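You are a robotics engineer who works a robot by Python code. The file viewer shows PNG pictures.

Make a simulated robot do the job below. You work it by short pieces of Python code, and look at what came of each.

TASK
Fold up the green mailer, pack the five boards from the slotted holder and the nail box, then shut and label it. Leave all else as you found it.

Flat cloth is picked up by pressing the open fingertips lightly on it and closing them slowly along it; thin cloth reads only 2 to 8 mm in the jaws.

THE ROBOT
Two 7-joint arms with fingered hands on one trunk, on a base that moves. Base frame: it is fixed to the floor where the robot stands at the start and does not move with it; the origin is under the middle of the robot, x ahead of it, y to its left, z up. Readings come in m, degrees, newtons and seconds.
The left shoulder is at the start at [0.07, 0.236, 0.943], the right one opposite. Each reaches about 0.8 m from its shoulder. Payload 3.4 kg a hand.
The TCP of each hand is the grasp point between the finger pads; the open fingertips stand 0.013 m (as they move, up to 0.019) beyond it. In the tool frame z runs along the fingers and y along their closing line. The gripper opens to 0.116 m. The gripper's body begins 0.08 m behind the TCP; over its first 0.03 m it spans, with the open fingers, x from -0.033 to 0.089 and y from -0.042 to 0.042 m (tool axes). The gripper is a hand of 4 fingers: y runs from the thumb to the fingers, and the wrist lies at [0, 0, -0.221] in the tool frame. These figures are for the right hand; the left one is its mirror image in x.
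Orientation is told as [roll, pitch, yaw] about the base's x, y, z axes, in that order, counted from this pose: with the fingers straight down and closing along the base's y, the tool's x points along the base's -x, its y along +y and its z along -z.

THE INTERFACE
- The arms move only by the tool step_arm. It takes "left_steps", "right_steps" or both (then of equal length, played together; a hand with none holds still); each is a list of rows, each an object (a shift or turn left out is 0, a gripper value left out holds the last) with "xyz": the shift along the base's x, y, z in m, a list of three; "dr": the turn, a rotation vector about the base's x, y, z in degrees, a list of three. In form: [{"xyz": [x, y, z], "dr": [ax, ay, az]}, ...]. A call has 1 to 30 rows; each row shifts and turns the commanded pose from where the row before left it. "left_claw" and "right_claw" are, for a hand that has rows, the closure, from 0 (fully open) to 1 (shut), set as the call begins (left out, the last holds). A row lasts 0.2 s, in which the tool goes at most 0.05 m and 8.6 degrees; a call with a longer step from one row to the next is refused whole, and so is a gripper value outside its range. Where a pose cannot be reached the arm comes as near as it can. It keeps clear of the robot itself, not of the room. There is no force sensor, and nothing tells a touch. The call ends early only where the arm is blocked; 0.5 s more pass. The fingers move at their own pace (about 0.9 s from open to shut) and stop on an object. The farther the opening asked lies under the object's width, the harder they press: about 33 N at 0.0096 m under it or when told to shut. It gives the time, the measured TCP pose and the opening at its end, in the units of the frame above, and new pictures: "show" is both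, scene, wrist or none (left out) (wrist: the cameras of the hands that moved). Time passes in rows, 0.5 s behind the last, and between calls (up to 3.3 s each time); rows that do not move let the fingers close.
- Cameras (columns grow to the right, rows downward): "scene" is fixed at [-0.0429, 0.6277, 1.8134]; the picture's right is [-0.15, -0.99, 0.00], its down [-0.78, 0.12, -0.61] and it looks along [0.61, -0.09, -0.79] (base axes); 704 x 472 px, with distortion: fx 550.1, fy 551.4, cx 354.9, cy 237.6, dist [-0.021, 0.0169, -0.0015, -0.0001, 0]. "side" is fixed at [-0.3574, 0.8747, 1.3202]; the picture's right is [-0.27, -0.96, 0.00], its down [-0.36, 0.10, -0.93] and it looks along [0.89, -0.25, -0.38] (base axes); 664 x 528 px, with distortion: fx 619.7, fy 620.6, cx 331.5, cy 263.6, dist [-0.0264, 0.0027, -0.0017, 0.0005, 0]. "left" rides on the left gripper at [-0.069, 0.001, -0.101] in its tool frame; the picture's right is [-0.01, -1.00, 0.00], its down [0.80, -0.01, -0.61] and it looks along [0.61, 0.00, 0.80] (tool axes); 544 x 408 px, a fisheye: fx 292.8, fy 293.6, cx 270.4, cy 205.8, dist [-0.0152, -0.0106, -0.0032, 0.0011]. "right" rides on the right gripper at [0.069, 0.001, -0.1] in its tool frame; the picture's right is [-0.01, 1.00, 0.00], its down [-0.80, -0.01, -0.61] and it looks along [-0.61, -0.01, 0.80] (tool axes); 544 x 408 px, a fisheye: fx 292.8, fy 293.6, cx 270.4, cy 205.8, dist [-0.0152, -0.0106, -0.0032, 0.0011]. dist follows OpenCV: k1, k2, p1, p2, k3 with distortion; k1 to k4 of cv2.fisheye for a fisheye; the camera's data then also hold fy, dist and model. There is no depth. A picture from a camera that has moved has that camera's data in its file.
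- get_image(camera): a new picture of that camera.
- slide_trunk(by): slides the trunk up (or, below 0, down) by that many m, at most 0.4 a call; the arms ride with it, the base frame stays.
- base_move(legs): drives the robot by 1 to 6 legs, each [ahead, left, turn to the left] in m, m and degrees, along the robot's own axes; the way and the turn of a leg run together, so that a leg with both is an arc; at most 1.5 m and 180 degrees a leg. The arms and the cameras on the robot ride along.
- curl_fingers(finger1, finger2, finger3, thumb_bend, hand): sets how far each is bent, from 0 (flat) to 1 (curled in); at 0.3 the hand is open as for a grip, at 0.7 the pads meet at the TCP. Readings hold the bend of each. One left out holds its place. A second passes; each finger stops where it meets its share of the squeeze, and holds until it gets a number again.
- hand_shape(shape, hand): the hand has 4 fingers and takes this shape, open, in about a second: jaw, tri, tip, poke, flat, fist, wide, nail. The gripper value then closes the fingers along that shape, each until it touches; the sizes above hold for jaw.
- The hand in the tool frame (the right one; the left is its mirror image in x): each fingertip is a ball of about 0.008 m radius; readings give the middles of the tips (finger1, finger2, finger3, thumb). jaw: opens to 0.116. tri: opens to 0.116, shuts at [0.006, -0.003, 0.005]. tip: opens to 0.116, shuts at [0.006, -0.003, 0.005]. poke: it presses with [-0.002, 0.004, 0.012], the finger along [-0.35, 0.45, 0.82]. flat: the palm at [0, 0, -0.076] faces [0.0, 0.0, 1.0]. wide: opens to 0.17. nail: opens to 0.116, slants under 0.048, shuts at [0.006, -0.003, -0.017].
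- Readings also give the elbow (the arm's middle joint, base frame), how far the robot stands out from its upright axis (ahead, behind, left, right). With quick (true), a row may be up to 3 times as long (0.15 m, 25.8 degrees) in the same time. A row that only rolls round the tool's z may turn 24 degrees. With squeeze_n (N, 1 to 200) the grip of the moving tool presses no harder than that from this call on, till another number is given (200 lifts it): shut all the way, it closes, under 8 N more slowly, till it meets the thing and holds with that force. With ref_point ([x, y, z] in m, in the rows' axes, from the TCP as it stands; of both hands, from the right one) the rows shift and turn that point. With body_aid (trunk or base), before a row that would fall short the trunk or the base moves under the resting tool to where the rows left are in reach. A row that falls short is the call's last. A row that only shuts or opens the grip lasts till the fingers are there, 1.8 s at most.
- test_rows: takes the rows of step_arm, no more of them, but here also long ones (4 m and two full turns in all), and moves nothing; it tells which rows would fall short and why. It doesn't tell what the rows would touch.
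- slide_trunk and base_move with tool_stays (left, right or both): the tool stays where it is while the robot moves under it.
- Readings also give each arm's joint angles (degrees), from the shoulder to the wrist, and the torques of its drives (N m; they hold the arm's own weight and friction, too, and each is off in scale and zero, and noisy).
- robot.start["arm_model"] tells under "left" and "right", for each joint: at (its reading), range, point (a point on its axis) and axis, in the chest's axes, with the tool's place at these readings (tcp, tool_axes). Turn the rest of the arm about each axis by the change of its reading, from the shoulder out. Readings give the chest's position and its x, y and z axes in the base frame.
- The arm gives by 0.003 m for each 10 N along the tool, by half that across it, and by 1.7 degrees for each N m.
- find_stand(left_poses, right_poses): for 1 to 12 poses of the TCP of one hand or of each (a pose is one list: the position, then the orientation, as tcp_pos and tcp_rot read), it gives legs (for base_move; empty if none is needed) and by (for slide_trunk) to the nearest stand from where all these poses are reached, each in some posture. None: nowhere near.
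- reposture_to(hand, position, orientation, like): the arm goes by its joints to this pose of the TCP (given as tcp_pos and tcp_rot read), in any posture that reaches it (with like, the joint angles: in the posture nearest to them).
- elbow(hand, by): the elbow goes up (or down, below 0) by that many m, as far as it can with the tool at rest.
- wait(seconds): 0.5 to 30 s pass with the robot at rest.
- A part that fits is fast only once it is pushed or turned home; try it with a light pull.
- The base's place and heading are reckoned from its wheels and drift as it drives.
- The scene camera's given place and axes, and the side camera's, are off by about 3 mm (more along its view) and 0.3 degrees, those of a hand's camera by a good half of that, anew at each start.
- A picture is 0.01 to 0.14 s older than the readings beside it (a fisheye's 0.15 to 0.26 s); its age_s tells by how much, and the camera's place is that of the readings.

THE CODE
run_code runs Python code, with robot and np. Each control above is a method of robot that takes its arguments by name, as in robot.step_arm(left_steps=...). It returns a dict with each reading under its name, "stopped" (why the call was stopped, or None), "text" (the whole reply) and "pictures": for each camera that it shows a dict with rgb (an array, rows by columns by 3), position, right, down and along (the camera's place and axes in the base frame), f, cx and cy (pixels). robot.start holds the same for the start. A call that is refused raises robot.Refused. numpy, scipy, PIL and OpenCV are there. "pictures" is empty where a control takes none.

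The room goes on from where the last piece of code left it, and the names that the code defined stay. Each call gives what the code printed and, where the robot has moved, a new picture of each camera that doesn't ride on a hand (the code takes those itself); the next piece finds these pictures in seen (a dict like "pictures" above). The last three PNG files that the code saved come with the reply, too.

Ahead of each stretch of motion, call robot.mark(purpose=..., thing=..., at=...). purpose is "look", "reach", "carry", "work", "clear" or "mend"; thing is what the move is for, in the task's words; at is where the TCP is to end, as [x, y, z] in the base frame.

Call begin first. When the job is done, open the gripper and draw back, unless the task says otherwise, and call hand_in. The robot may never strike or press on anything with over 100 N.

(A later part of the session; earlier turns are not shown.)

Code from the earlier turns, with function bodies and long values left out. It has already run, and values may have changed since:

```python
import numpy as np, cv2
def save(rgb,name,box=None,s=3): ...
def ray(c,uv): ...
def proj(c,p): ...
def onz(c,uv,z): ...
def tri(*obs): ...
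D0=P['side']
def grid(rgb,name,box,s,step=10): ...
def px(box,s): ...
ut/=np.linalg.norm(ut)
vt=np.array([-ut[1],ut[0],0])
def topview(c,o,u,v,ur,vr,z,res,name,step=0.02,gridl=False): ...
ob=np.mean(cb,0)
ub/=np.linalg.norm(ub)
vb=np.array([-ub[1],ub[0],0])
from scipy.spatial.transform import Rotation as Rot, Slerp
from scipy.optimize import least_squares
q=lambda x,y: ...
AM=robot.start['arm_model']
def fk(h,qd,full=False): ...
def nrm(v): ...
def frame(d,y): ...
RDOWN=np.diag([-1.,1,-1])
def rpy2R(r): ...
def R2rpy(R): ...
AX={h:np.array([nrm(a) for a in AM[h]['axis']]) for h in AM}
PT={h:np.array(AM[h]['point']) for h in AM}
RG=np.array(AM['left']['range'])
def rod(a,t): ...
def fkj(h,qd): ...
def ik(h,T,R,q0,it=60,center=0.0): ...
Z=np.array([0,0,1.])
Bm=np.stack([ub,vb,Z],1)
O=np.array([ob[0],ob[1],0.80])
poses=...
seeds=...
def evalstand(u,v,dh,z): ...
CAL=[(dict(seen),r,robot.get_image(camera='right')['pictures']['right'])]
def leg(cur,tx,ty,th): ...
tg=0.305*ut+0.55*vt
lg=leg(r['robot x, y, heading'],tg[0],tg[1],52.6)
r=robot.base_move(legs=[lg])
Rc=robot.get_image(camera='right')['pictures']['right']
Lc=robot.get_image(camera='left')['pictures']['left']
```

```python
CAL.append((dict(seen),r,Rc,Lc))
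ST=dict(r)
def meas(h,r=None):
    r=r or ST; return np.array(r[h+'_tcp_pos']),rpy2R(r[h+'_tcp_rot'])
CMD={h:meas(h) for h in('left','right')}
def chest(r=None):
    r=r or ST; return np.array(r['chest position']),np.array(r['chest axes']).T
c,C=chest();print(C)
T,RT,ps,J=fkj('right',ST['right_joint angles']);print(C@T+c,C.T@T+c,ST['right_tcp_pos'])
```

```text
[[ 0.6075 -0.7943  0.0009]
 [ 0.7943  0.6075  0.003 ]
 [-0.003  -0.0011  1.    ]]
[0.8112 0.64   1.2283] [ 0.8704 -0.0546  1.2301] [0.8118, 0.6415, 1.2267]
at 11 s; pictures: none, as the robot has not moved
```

```python
def bp(u,v,w): return O+Bm@np.array([u,v,w],float)
def bR(d,y): return Bm@frame(d,y)
def tob(p): return Bm.T@(np.array(p)-O)
def totab(p): return np.array([p@ut,p@vt,p[2]])
def rang(A,B): return np.degrees(np.linalg.norm(Rot.from_matrix(B@A.T).as_rotvec()))
def plan(paths,dp=0.04,dr=7.5,n=None):
    """paths: {hand:[(p,R),...]} polyline from CMD; returns {hand:[poses]} of equal length, evenly spread"""
    info={}
    for h,w in paths.items():
        w=[CMD[h]]+[(np.array(p,float),R) for p,R in w]
        s=np.r_[0,np.cumsum([max(np.linalg.norm(b[0]-a[0])/dp,rang(a[1],b[1])/dr,1e-6) for a,b in zip(w,w[1:])])]
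        info[h]=(w,s)
    N=n or max(1,int(np.ceil(max(s[-1] for w,s in info.values())-1e-3)))
    out={}
    for h,(w,s) in info.items():
        ts=np.linspace(0,s[-1],N+1)[1:];ts[-1]=s[-1];sl=Slerp(s,Rot.from_matrix([x[1] for x in w]));Pp=np.array([x[0] for x in w])
        out[h]=[(np.array([np.interp(t,s,Pp[:,i]) for i in range(3)]),sl(t).as_matrix()) for t in ts]
    return out
def rows(h,poses,start=None):
    a=start or CMD[h];o=[]
    for b in poses:
        o.append({'xyz':[float(x) for x in b[0]-a[0]],'dr':[float(x) for x in np.degrees(Rot.from_matrix(b[1]@a[1].T).as_rotvec())]});a=b
    return o
def tips(h,r=None):
    r=r or ST;p,R=meas(h,r);return np.array(r[h+'_fingertips'])@R.T+p
def status(hs=('left','right')):
    for h in hs:
        p,R=meas(h);print(h,'tcp',tob(p),'err mm',(Bm.T@(p-CMD[h][0])*1000).round(1),'deg',round(rang(R,CMD[h][1]),1),'open',ST[h+'_opening'],'bend',ST[h+'_bend'],'q',np.round(ST[h+'_joint angles']).astype(int),'elbow',totab(np.array(ST[h+'_elbow'])).round(2))
        print('   tips',[list((tob(t)*1000).round(1)) for t in tips(h)].__repr__().replace('np.float64',''))
def upd(r):
    global ST; ST={**ST,**r}
    if r.get('stopped'): print('STOPPED',r['stopped'])
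    return r
def run(pl,**kw):
    N=len(next(iter(pl.values())))
    for i in range(0,N,30):
        a={h+'_steps':rows(h,p[i:i+30]) for h,p in pl.items()}
        r=upd(robot.step_arm(**a,**kw))
        if r.get('stopped'):
            print(r['text'][:600])
            for h in pl: CMD[h]=meas(h)
            return r
        for h,p in pl.items(): CMD[h]=p[i:i+30][-1]
    return r
def test(pl):
    N=len(next(iter(pl.values())));k=int(np.ceil(N/30))
    pl2={h:(p[k-1::k] if N%k==0 else p[k-1::k]+[p[-1]])[:30] for h,p in pl.items()}
    print(robot.test_rows(**{h+'_steps':rows(h,p) for h,p in pl2.items()})['text'][:900])
def cam(n): return robot.get_image(camera=n)['pictures'][n]
def ikw(h,p,R,q0=None,center=0.3,dz=0):
    c,C=chest();c=c+dz*Z;q,e,ps=ik(h,C.T@(p-c),C.T@R,ST[h+'_joint angles'] if q0 is None else q0,60,center)
    return q,e,totab(C@ps[3]+c),totab(C@ps[5]+c)
c,C=chest()
for uv in[(449,171),(541,177),(565,22)]:
    d=ray(D0,uv);o=C.T@(D0['position']-c);d=C.T@d;print([ (o+d*((y-o[1])/d[1])).round(3) for y in(0.15,0.168)])
t=np.radians(20)
pL=bp(-0.05,-0.17,0.09);RL=bR((0,np.sin(t),-np.cos(t)),(0,-1,0))
for dz in(0,0.08):
  for s in([-20,1,-74,98,-63,-78,-100],[20,20,-70,100,0,-78,-100],[30,30,-60,100,50,-78,-140]):
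    print(dz,ikw('left',pL,RL,s,dz=dz))
print(ikw('right',bp(0.06,0.035,0.016),bR((0,0,-1),(-1,0,0)),dz=0.08))
```

```text
[array([ 0.1  ,  0.15 , -0.153]), array([ 0.096,  0.168, -0.149])]
[array([-0.039,  0.15 , -0.15 ]), array([-0.04 ,  0.168, -0.146])]
[array([-0.045,  0.15 ,  0.067]), array([-0.046,  0.168,  0.067])]
0 (array([ -28.1776,  -10.9148,  -73.3466,  113.99  ,  -48.904 ,  -99.4083, -130.7733]), np.float64(3.0691513539469766e-10), array([0.1457, 0.5122, 1.0069]), array([0.4016, 0.6506, 1.098 ]))
0 (array([ -20.3392,   -8.8231,  -76.4451,  113.9905,  -42.3059, -104.6353, -125.5527]), np.float64(6.466431669408036e-05), array([0.137 , 0.5434, 0.9912]), array([0.4016, 0.6506, 1.098 ]))
0 (array([   0.7472,   -5.4887,  -85.6929,  113.9936,  -21.6016, -114.955 , -108.1364]), np.float64(0.0001569556597669922), array([0.1237, 0.6354, 0.9734]), array([0.4016, 0.6506, 1.098 ]))
0.08 (array([ -18.7161,   -4.3128,  -73.0042,  103.7839,  -37.5151,  -92.3651, -118.1008]), np.float64(1.140311691922873e-06), array([0.1155, 0.551 , 1.0639]), array([0.4016, 0.6506, 1.098 ]))
0.08 (array([  -4.1347,   -1.1578,  -82.7058,  103.7852,  -24.2315,  -99.3534, -106.3936]), np.float64(2.0432862444593494e-05), array([0.1027, 0.614 , 1.0505]), array([0.4016, 0.6506, 1.098 ]))
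0.08 (array([   1.8332,   -0.6066,  -86.7724,  103.7858,  -18.4674, -101.342 , -101.2221]), np.float64(2.493649640085273e-05), array([0.1007, 0.6405, 1.0499]), array([0.4016, 0.6506, 1.098 ]))
(array([ 49.2069,  51.9439, -93.5794, 100.7107,  55.3095, -61.5614, -27.4739]), np.float64(1.2382760860119317e-06), array([0.7413, 0.7624, 1.1963]), array([0.535 , 0.921 , 1.0374]))
at 11 s; pictures: none, as the robot has not moved
```

```python
def sync(*hs):
    for h in hs: CMD[h]=meas(h)
robot.mark(purpose="reach",thing="green mailer",at=list(map(float,bp(0.06,0.035,0.016))))
upd(robot.slide_trunk(by=0.08));sync('left','right')
RH=bR((0,0,-1),(-1,0,0))
pl=plan({'right':[(bp(0.05,0.02,0.13),RH)]});test(pl)
r=run(pl,right_claw=0.45);status(['right'])
R1=cam('right');save(R1['rgb'],'a.png',None,2.3)
pL=bp(-0.16,-0.10,0.12)
q_,e,el,wr=ikw('left',pL,RL,[0,10,-75,104,-10,-95,-105]);print(q_,e,el,wr)
robot.mark(purpose="reach",thing="green mailer front wall",at=list(map(float,pL)))
try:
    r=upd(robot.reposture_to(hand='left',position=list(map(float,pL)),orientation=list(map(float,R2rpy(RL))),like=list(map(float,q_))));CMD['left']=(pL,RL)
except robot.Refused as ex: print(ex)
status()
L1=cam('left');save(L1['rgb'],'b.png',None,2.3)
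```

```text
every row is in reach
right fingertips at the last pose, as now bent (base frame): [[0.898, 0.446, 0.925], [0.923, 0.474, 0.925], [1.022, 0.387, 0.925], [0.997, 0.359, 0.925]]
right tcp [0.0524 0.0183 0.1306] err mm [ 2.4 -1.7  0.6] deg 0.4 open 0.0653 bend [0.48, 0.48, 0.48, 0.48] q [  74   61 -107  122   66  -69  -20] elbow [0.77 0.77 1.27]
   tips [[(12.2), (-1.0), (125.5)], [(11.6), (37.1), (125.1)], [(92.2), (37.1), (126.3)], [(92.6), (-1.7), (125.3)]]
[   1.4805   17.5119  -70.3996  125.4322  -11.4569 -101.3556 -115.232 ] 1.5906730988208276e-06 [0.0134 0.6481 1.0554] [0.298  0.7297 1.128 ]
it found no way there; nothing moved
left tcp [-0.6407 -0.3063  0.5621] err mm [ 0.  -0.6  1.8] deg 0.0 open 0.1161 bend [0.3, 0.3, 0.3, 0.3] q [126   6  50 113  42 102 133] elbow [0.02 0.84 1.5 ]
   tips [[(-708.5), (-292.0), (556.5)], [(-705.7), (-329.7), (556.7)], [(-573.6), (-320.2), (557.9)], [(-576.0), (-282.6), (557.6)]]
right tcp [0.0524 0.0183 0.1306] err mm [ 2.4 -1.7  0.6] deg 0.4 open 0.0653 bend [0.48, 0.48, 0.48, 0.48] q [  74   61 -107  122   66  -69  -20] elbow [0.77 0.77 1.27]
   tips [[(12.2), (-1.0), (125.5)], [(11.6), (37.1), (125.1)], [(92.2), (37.1), (126.3)], [(92.6), (-1.7), (125.3)]]
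at 16 s; pictures: scene, side, a.png, b.png
```

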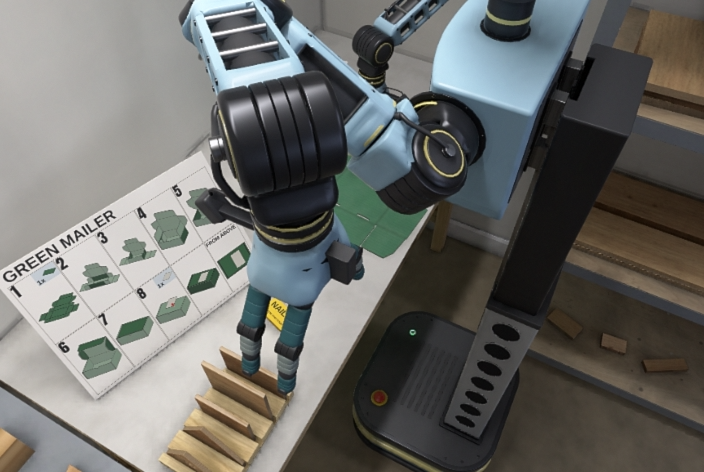

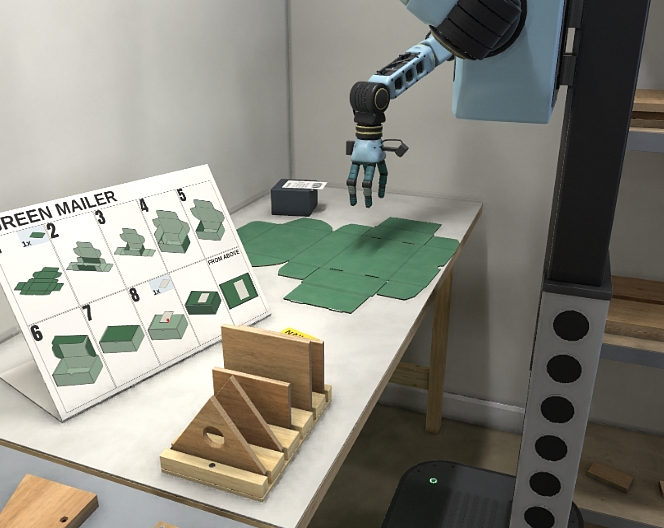

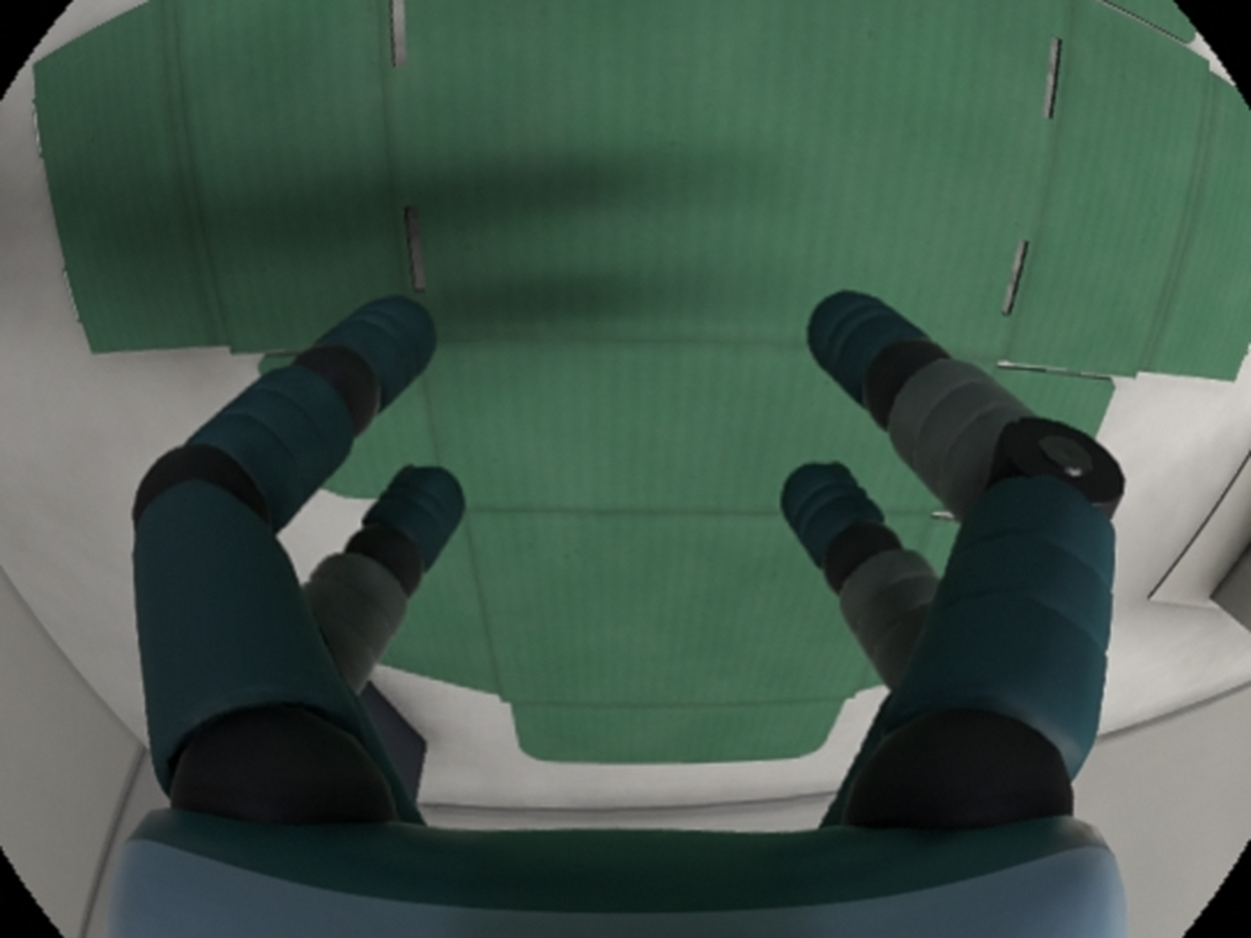

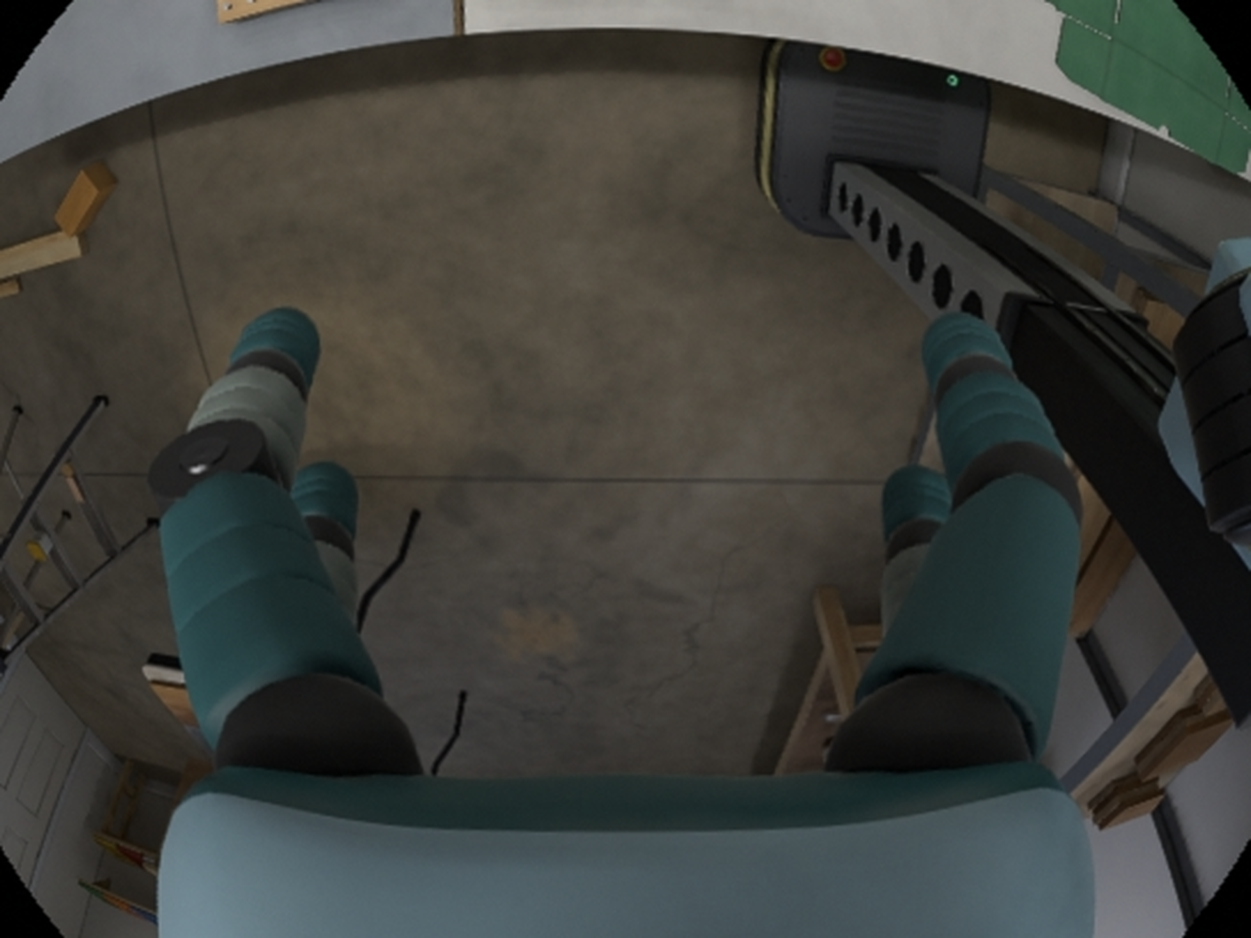

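```python
CAL.append((dict(seen),dict(ST),R1,L1))
c,C=chest()
def jpath(h,qa,qb,n=10,pr=True):
    Ts=[]
    for s in np.linspace(0,1,n+1):
        q=np.array(qa)*(1-s)+np.array(qb)*s;T,RT,ps,J=fkj(h,q);Ts.append(C@T+c)
        if pr: print(round(s,1),'tcp',totab(C@T+c).round(2),'wrist',totab(C@ps[5]+c).round(2),'elbow',totab(C@ps[3]+c).round(2))
    Ts=np.array(Ts);d=Ts[-1]-Ts[0];s=np.clip((Ts-Ts[0])@d/(d@d),0,1)
    return np.linalg.norm(Ts-Ts[0]-s[:,None]*d,axis=1).max(),min(Ts[0,2],Ts[-1,2])-Ts[:,2].min()
qa=np.array(ST['left_joint angles']);print(jpath('left',qa,q_))
```

```text
0.0 tcp [-0.19  0.64  1.36] wrist [-0.19  0.64  1.58] elbow [0.03 0.84 1.5 ]
0.1 tcp [-0.2   0.55  1.44] wrist [-0.14  0.67  1.61] elbow [0.02 0.87 1.45]
0.2 tcp [-0.16  0.52  1.57] wrist [-0.09  0.72  1.63] elbow [0.02 0.89 1.4 ]
0.3 tcp [-0.08  0.59  1.7 ] wrist [-0.03  0.79  1.63] elbow [0.02 0.9  1.35]
0.4 tcp [0.03 0.73 1.77] wrist [0.04 0.85 1.59] elbow [0.02 0.9  1.29]
0.5 tcp [0.15 0.9  1.74] wrist [0.1  0.91 1.53] elbow [0.02 0.89 1.23]
0.6 tcp [0.26 1.04 1.61] wrist [0.16 0.93 1.44] elbow [0.02 0.86 1.18]
0.7 tcp [0.33 1.11 1.4 ] wrist [0.21 0.93 1.34] elbow [0.02 0.82 1.13]
0.8 tcp [0.36 1.08 1.19] wrist [0.25 0.89 1.25] elbow [0.02 0.77 1.09]
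0.9 tcp [0.35 0.96 1.02] wrist [0.28 0.82 1.17] elbow [0.02 0.71 1.07]
1.0 tcp [0.3  0.81 0.92] wrist [0.3  0.73 1.13] elbow [0.01 0.65 1.06]
(np.float64(0.593483425684216), np.float64(0.0))
at 16 s; pictures: none, as the robot has not moved
```

```python
from scipy.optimize import minimize
def tp(h,qa,qb,n=8):
    o=[fkj(h,np.array(qa)*(1-s)+np.array(qb)*s) for s in np.linspace(0,1,n+1)]
    return np.array([C@x[0]+c for x in o]),np.array([C@x[2][5]+c for x in o]),np.array([C@x[2][3]+c for x in o])
def dev(Ts):
    d=Ts[-1]-Ts[0];s=np.clip((Ts-Ts[0])@d/(d@d),0,1);return np.linalg.norm(Ts-Ts[0]-s[:,None]*d,axis=1).max()
def cost(qm):
    f=0
    for a,b in((qa,qm),(qm,q_)):
        Ts,Ws,Es=tp('left',a,b);f+=np.linalg.norm(np.diff(Ts,axis=0),axis=1).sum()+20*max(0,dev(Ts)-0.13)+20*max(0,min(Ts[0,2],Ts[-1,2])-Ts[:,2].min()-0.02)+np.abs(np.array(a)-b).max()/300
        for X in(Ts,Ws):
            u=X@ut;v=X@vt;z=X[:,2]
            f+=20*np.maximum(0,np.minimum.reduce([0.26-u,v-0.86,1.17-z])).sum()+20*np.maximum(0,np.minimum(0.1-u,1.05-z)).sum()+20*np.maximum(0,-0.33-u).sum()
            f+=20*np.maximum(0,np.minimum.reduce([u+0.03,0.73-v,z-1.10])).sum()
    return f
best=None;rs=np.random.RandomState(0)
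for k in range(4):
    x0=(qa+q_)/2+rs.randn(7)*25*(k>0);x0=np.clip(x0,RG[:,0]+8,RG[:,1]-8)
    s=minimize(cost,x0,method='Powell',bounds=[(a+8,b-8) for a,b in RG],options={'maxfev':900})
    print(s.fun,s.x.round(0))
    if best is None or s.fun<best.fun:best=s
qm=best.x;print(jpath('left',qa,qm,6),jpath('left',qm,q_,6))
```

```text
5.194080115552287 [ 11. -15. -36. 136.  -5.  14.  18.]
4.5654438748178645 [  3.  30. -19. 136.  22.  71.  57.]
3.6081513518605752 [-48.  30.  -9. 136.   5.  57.  17.]
5.492909534466033 [ 15. -15. -26. 136. -21.   4.  -9.]
0.0 tcp [-0.19  0.64  1.36] wrist [-0.19  0.64  1.58] elbow [0.03 0.84 1.5 ]
0.2 tcp [-0.17  0.6   1.4 ] wrist [-0.15  0.73  1.58] elbow [0.01 0.89 1.38]
0.3 tcp [-0.12  0.61  1.47] wrist [-0.11  0.83  1.53] elbow [-0.    0.88  1.25]
0.5 tcp [-0.06  0.7   1.51] wrist [-0.06  0.9   1.43] elbow [-0.02  0.81  1.14]
0.7 tcp [0.01 0.81 1.48] wrist [-0.01  0.92  1.29] elbow [-0.04  0.7   1.08]
0.8 tcp [0.09 0.87 1.37] wrist [0.03 0.86 1.16] elbow [-0.05  0.58  1.08]
1.0 tcp [0.16 0.85 1.24] wrist [0.07 0.74 1.08] elbow [-0.06  0.47  1.14]
0.0 tcp [0.16 0.85 1.24] wrist [0.07 0.74 1.08] elbow [-0.06  0.47  1.14]
0.2 tcp [0.23 0.91 1.18] wrist [0.11 0.75 1.08] elbow [-0.05  0.49  1.12]
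0.3 tcp [0.29 0.93 1.11] wrist [0.15 0.76 1.08] elbow [-0.04  0.52  1.1 ]
0.5 tcp [0.35 0.91 1.04] wrist [0.2  0.76 1.09] elbow [-0.02  0.55  1.08]
0.7 tcp [0.37 0.88 0.98] wrist [0.23 0.76 1.11] elbow [-0.01  0.58  1.07]
0.8 tcp [0.35 0.84 0.93] wrist [0.27 0.75 1.12] elbow [0.   0.61 1.06]
1.0 tcp [0.3  0.81 0.92] wrist [0.3  0.73 1.13] elbow [0.01 0.65 1.06]
(np.float64(0.1891111953557316), np.float64(0.0)) (np.float64(0.1285208221484716), np.float64(0.0))
at 16 s; pictures: none, as the robot has not moved
```

```python
def repost(h,p,R,like):
    try:
        r=upd(robot.reposture_to(hand=h,position=list(map(float,p)),orientation=list(map(float,R2rpy(R))),like=list(map(float,like))));CMD[h]=(np.array(p),R);return True
    except robot.Refused as ex: print('refused:',ex);return False
qm2=np.array([-35,30,-14,133,5,57,17.]);print(jpath('left',qa,qm2,6,False),jpath('left',qm2,q_,6,False))
for qq in(qm2,qm):
    T,RT,_,_=fkj('left',qq)
    if repost('left',C@T+c,C@RT,qq):
        status(['left'])
        repost('left',pL,RL,q_);break
status()
L1=cam('left');save(L1['rgb'],'b.png',None,2.3)
```

```text
(np.float64(0.19404886119954215), np.float64(0.0)) (np.float64(0.1444393239469077), np.float64(0.0))
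refused: it found no way there; nothing moved
refused: it found no way there; nothing moved
left tcp [-0.6407 -0.3063  0.5621] err mm [ 0.  -0.6  1.8] deg 0.0 open 0.1161 bend [0.3, 0.3, 0.3, 0.3] q [126   6  50 113  42 102 133] elbow [0.02 0.84 1.5 ]
   tips [[(-708.5), (-292.0), (556.5)], [(-705.7), (-329.7), (556.7)], [(-573.6), (-320.2), (557.9)], [(-576.0), (-282.6), (557.6)]]
right tcp [0.0524 0.0183 0.1306] err mm [ 2.4 -1.7  0.6] deg 0.4 open 0.0653 bend [0.48, 0.48, 0.48, 0.48] q [  74   61 -107  122   66  -69  -20] elbow [0.77 0.77 1.27]
   tips [[(12.2), (-1.0), (125.5)], [(11.6), (37.1), (125.1)], [(92.2), (37.1), (126.3)], [(92.6), (-1.7), (125.3)]]
at 16 s; pictures: scene, side, b.png
```

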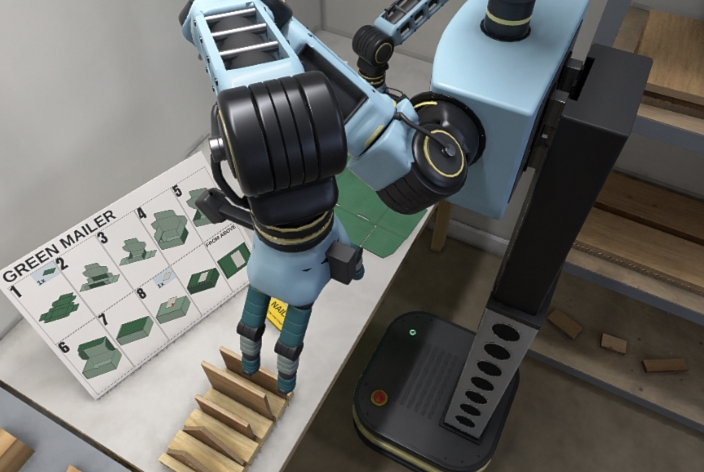

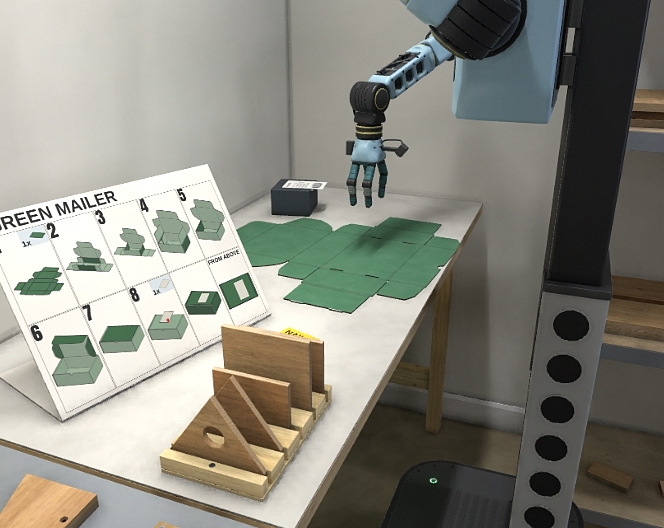

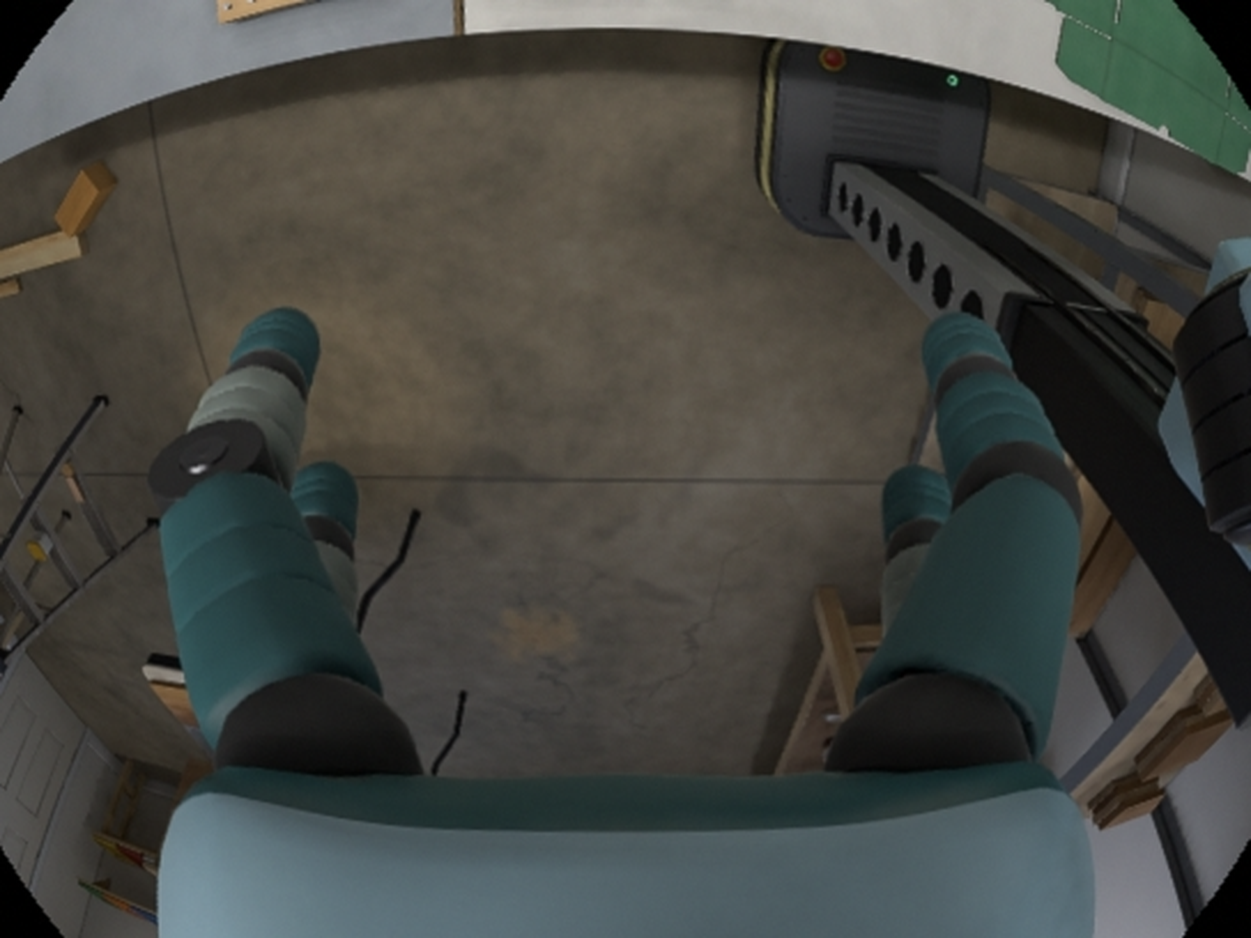

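```python
# path optimisation in joint space: short tcp way, little tool turn, smooth joints
N=16
def pathres(x,q0,q1,h='left'):
    Q=np.vstack([q0,x.reshape(-1,7),q1]);o=[fkj(h,q) for q in Q]
    Ts=np.array([C@a[0]+c for a in o]);Ws=np.array([C@a[2][5]+c for a in o]);Zs=np.array([a[1][:,2] for a in o]);Xs=np.array([a[1][:,0] for a in o])
    r=[np.diff(Ts,axis=0).ravel()*10,np.diff(Zs,axis=0).ravel()*1.5,np.diff(Xs,axis=0).ravel()*.7,np.diff(Q,axis=0).ravel()/70]
    for X in(Ts,Ws):
        u=X@ut;v=X@vt;z=X[:,2]
        r+=[30*np.maximum(0,np.minimum.reduce([0.26-u,v-0.86,1.17-z])),30*np.maximum(0,np.minimum(0.1-u,1.05-z)),30*np.maximum(0,-0.33-u),30*np.maximum(0,np.minimum.reduce([u+0.03,0.73-v,z-1.10]))]
    return np.concatenate(r)
x0=np.linspace(qa,q_,N+1)[1:-1].ravel()
s=least_squares(pathres,x0,args=(qa,q_),bounds=(np.tile(RG[:,0]+4,N-1),np.tile(RG[:,1]-4,N-1)),max_nfev=60)
Q=np.vstack([qa,s.x.reshape(-1,7),q_])
for q in Q:
    T,RT,ps,J=fkj('left',q);print(q.round(0),totab(C@T+c).round(2),totab(C@RT[:,2]).round(2),totab(C@ps[3]+c).round(2))
pl={'left':[(C@fkj('left',q)[0]+c,C@fkj('left',q)[1]) for q in Q[1:]]}
test(pl)
test(plan({'left':[(pL,RL)]}))
```

```text
[126.   6.  50. 113.  42. 102. 133.] [-0.19  0.64  1.36] [ 0. -0. -1.] [0.03 0.84 1.5 ]
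[109.   5.  47. 113.  33. 108. 119.] [-0.15  0.64  1.37] [ 0.14 -0.31 -0.94] [0.03 0.88 1.43]
[ 92.   6.  44. 115.  24. 111. 104.] [-0.11  0.65  1.38] [ 0.26 -0.58 -0.77] [0.03 0.9  1.35]
[ 72.   8.  41. 118.  15. 111.  88.] [-0.07  0.65  1.4 ] [ 0.37 -0.78 -0.51] [0.02 0.89 1.26]
[ 51.  16.  35. 120.   8. 111.  71.] [-0.03  0.68  1.41] [ 0.49 -0.84 -0.23] [-0.02  0.85  1.18]
[ 30.  31.  23. 122.  -4. 111.  50.] [0.04 0.72 1.4 ] [ 0.61 -0.79 -0.09] [-0.08  0.77  1.14]
[ 17.  46.  15. 125. -12. 111.  32.] [0.08 0.75 1.35] [ 0.65 -0.74 -0.13] [-0.13  0.72  1.16]
[  9.  62.   6. 127. -19. 103.  14.] [0.12 0.77 1.3 ] [ 0.7  -0.69 -0.18] [-0.17  0.68  1.21]
[  4.  77.  -6. 128. -23.  90.  -2.] [0.15 0.79 1.25] [ 0.77 -0.6  -0.21] [-0.2   0.67  1.26]
[  2.  88. -18. 131. -24.  72. -16.] [0.17 0.8  1.19] [ 0.86 -0.45 -0.25] [-0.2   0.66  1.31]
[  1.  93. -30. 135. -23.  52. -30.] [0.19 0.81 1.14] [ 0.93 -0.24 -0.28] [-0.2   0.66  1.32]
[ -1.  92. -43. 139. -21.  31. -44.] [0.21 0.81 1.08] [ 0.95  0.01 -0.31] [-0.2   0.66  1.31]
[ -2.  84. -54. 140. -16.   9. -61.] [0.23 0.82 1.03] [ 0.9   0.23 -0.37] [-0.2   0.65  1.27]
[ -1.  72. -62. 140.  -9. -14. -77.] [0.26 0.82 0.99] [ 0.78  0.38 -0.49] [-0.18  0.65  1.21]
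[  0.  56. -66. 140.  -4. -44. -92.] [0.28 0.83 0.95] [ 0.59  0.43 -0.68] [-0.14  0.65  1.15]
[   1.   37.  -68.  136.   -4.  -75. -105.] [0.29 0.82 0.93] [ 0.34  0.41 -0.85] [-0.08  0.65  1.09]
[   1.   18.  -70.  125.  -11. -101. -115.] [0.3  0.81 0.92] [ 0.03  0.34 -0.94] [0.01 0.65 1.06]
left hand would fall short: row 15, 16 (row 15: the arm would meet the robot's body; short by 0.023 m and 16.0 degrees; another posture of the arm reaches the last pose; with body_aid the robot looks for a place from which the rows are in reach)
left fingertips at the last pose, as now bent (base frame): [[0.669, 0.433, 0.894], [0.697, 0.407, 0.894], [0.779, 0.501, 0.939], [0.751, 0.526, 0.939]]
left hand would fall short: row 4, 5, 6, 7, 8, 9, 10, 11, 12, 13, 14, 15, 16, 17, 18 (row 4: joint 4 at its end (1 is at the shoulder); short by 0.004 m and 0.0 degrees; another posture of the arm reaches the last pose; with body_aid the robot looks for a place from which the rows are in reach)
left fingertips at the last pose, as now bent (base frame): [[0.669, 0.433, 0.893], [0.697, 0.408, 0.893], [0.779, 0.501, 0.938], [0.751, 0.526, 0.938]]
at 16 s; pictures: scene, side
```

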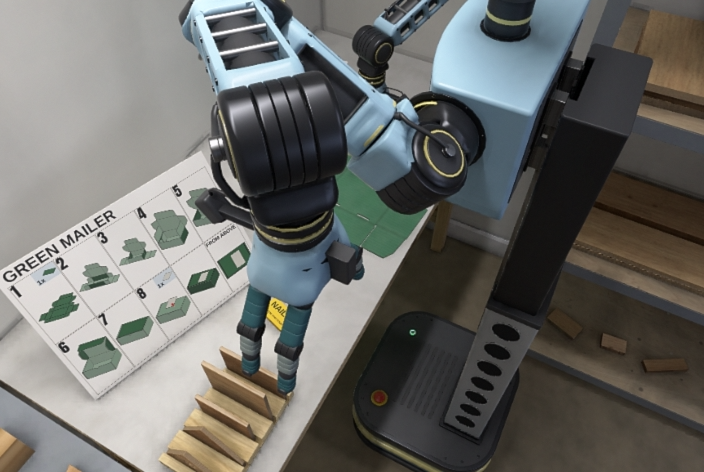

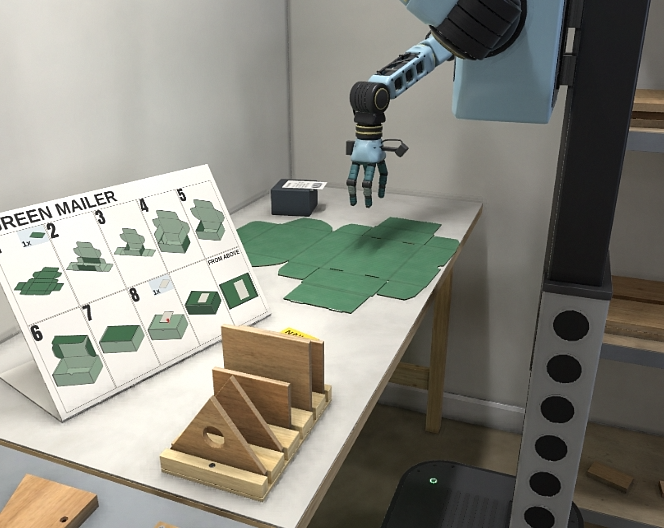

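```python
robot.mark(purpose="reach",thing="green mailer front wall",at=list(map(float,pL)))
way=[(C@fkj('left',q)[0]+c,C@fkj('left',q)[1]) for q in Q[1:13]]
pl=plan({'left':way},dp=0.045,dr=8.3);print(len(pl['left']));test(pl)
r=run(pl);status(['left'])
pL=bp(-0.15,-0.10,0.08)
q_,e,el,wr=ikw('left',pL,RL,[0,10,-75,104,-10,-95,-105]);print(q_,el,wr)
c,C=chest();print(jpath('left',ST['left_joint angles'],q_,6))
```

```text
23
every row is in reach
left fingertips at the last pose, as now bent (base frame): [[0.642, 0.472, 0.993], [0.649, 0.454, 1.026], [0.712, 0.562, 1.071], [0.705, 0.58, 1.038]]
left tcp [-0.2302 -0.0956  0.2352] err mm [ 2.8 -2.6  2.2] deg 0.3 open 0.1161 bend [0.3, 0.3, 0.3, 0.3] q [-46  20   4 141 -98  65  -6] elbow [-0.03  0.46  1.13]
   tips [[(-221.6), (-151.2), (194.3)], [(-205.2), (-159.7), (227.3)], [(-230.3), (-37.5), (271.8)], [(-246.6), (-28.6), (239.1)]]
[   3.4071   17.7794  -73.1185  118.0469  -10.3986  -94.9336 -111.1165] [0.0143 0.6543 1.054 ] [0.3079 0.7289 1.088 ]
0.0 tcp [0.24 0.81 1.04] wrist [0.04 0.76 1.12] elbow [-0.03  0.47  1.12]
0.2 tcp [0.28 0.89 1.11] wrist [0.09 0.78 1.1 ] elbow [-0.02  0.49  1.1 ]
0.3 tcp [0.28 0.95 1.14] wrist [0.14 0.79 1.1 ] elbow [-0.01  0.52  1.08]
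0.5 tcp [0.29 0.98 1.11] wrist [0.19 0.79 1.1 ] elbow [-0.    0.56  1.07]
0.7 tcp [0.32 0.97 1.03] wrist [0.24 0.78 1.1 ] elbow [0.   0.59 1.06]
0.8 tcp [0.34 0.9  0.94] wrist [0.28 0.76 1.1 ] elbow [0.01 0.62 1.05]
1.0 tcp [0.31 0.8  0.88] wrist [0.31 0.73 1.09] elbow [0.01 0.65 1.05]
(np.float64(0.19431086709498302), np.float64(0.0))
at 22 s; pictures: scene, side
```

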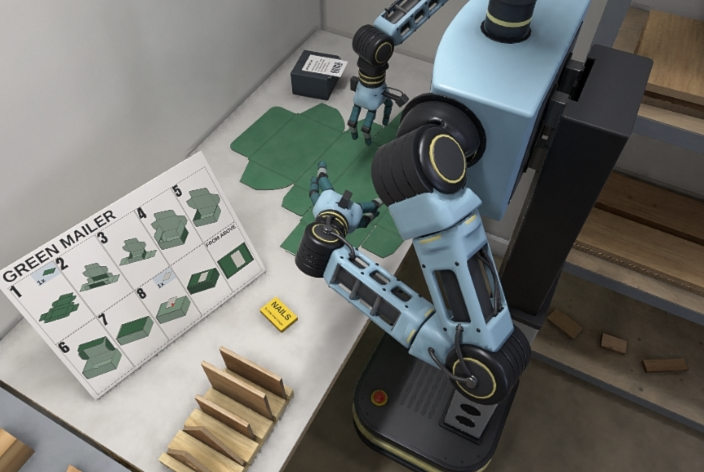

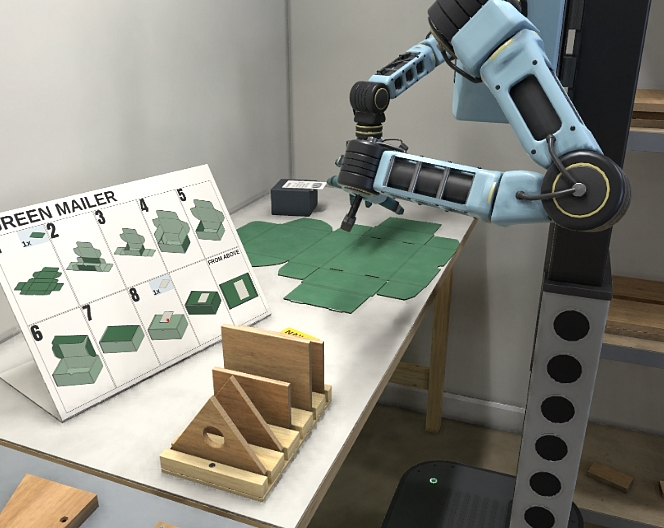

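```python
qa=np.array(ST['left_joint angles'])
if not repost('left',pL,RL,q_):
    qq=qa*0.42+q_*0.58;T,RT,_,_=fkj('left',qq)
    if repost('left',C@T+c,C@RT,qq):
        status(['left']);repost('left',pL,RL,q_)
status()
L1=cam('left');save(L1['rgb'],'b.png',None,2.3)
```

```text
left tcp [-0.151  -0.1006  0.0799] err mm [-1.  -0.6 -0.1] deg 0.0 open 0.1161 bend [0.3, 0.3, 0.3, 0.3] q [   4   18  -74  118  -10  -95 -110] elbow [0.01 0.66 1.06]
   tips [[(-169.9), (-161.4), (52.0)], [(-132.1), (-161.2), (52.3)], [(-132.6), (-37.1), (98.3)], [(-170.3), (-36.8), (98.1)]]
right tcp [0.0528 0.0195 0.1301] err mm [ 2.8 -0.5  0.1] deg 0.4 open 0.0653 bend [0.48, 0.48, 0.48, 0.48] q [  75   61 -108  122   66  -69  -19] elbow [0.77 0.77 1.27]
   tips [[(12.5), (0.6), (125.2)], [(12.2), (38.7), (124.7)], [(92.8), (37.9), (125.6)], [(92.8), (-0.9), (124.7)]]
at 26 s; pictures: scene, side, b.png
```

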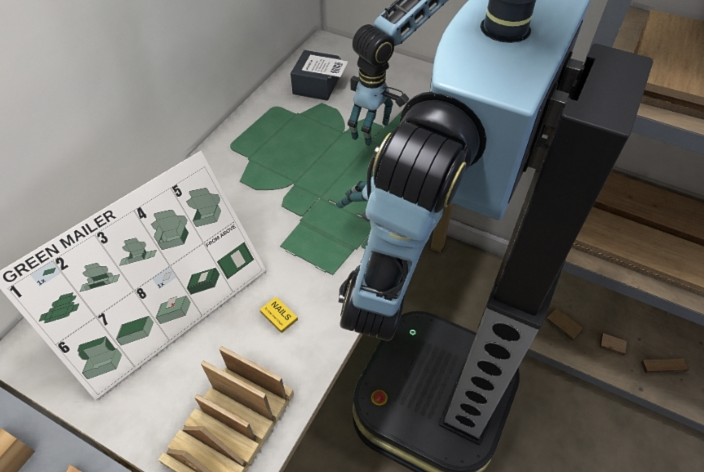

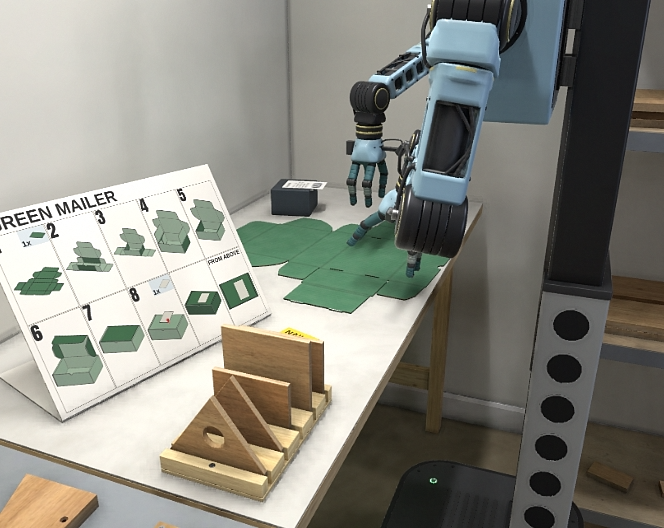

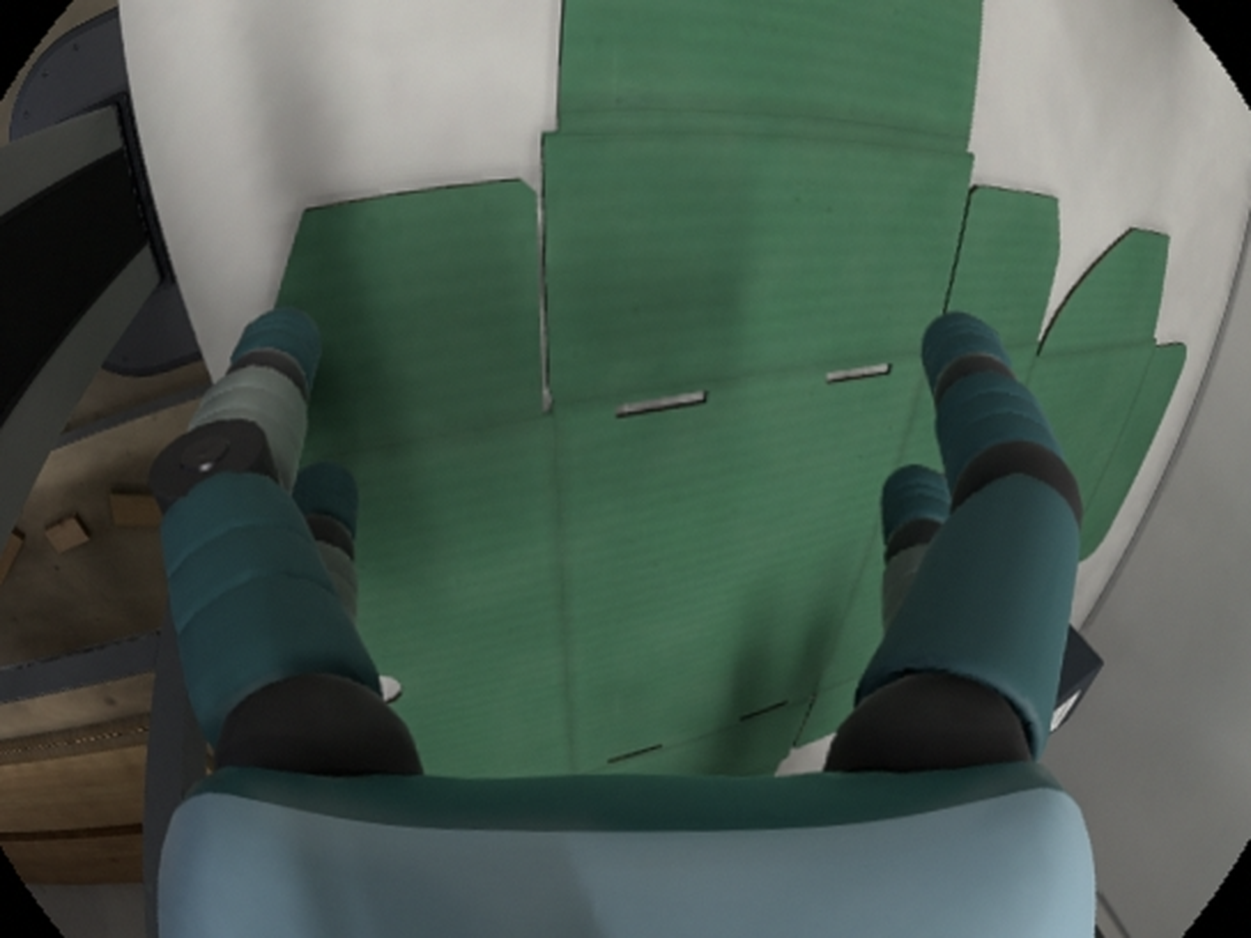

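```python
CAL.append((dict(seen),dict(ST),cam('right'),L1))
topview(R1,ob,ub,vb,(-.32,.32),(-.12,.42),0.802,0.0005,'a.png')
topview(L1,ob,ub,vb,(-.28,.14),(-.2,.22),0.802,0.0003,'b.png')
topview(Rc,ob,ub,vb,(-.35,.35),(-.05,.45),0.802,0.0005,'c.png')
```

```text
at 26 s; pictures: a.png, b.png, c.png
```

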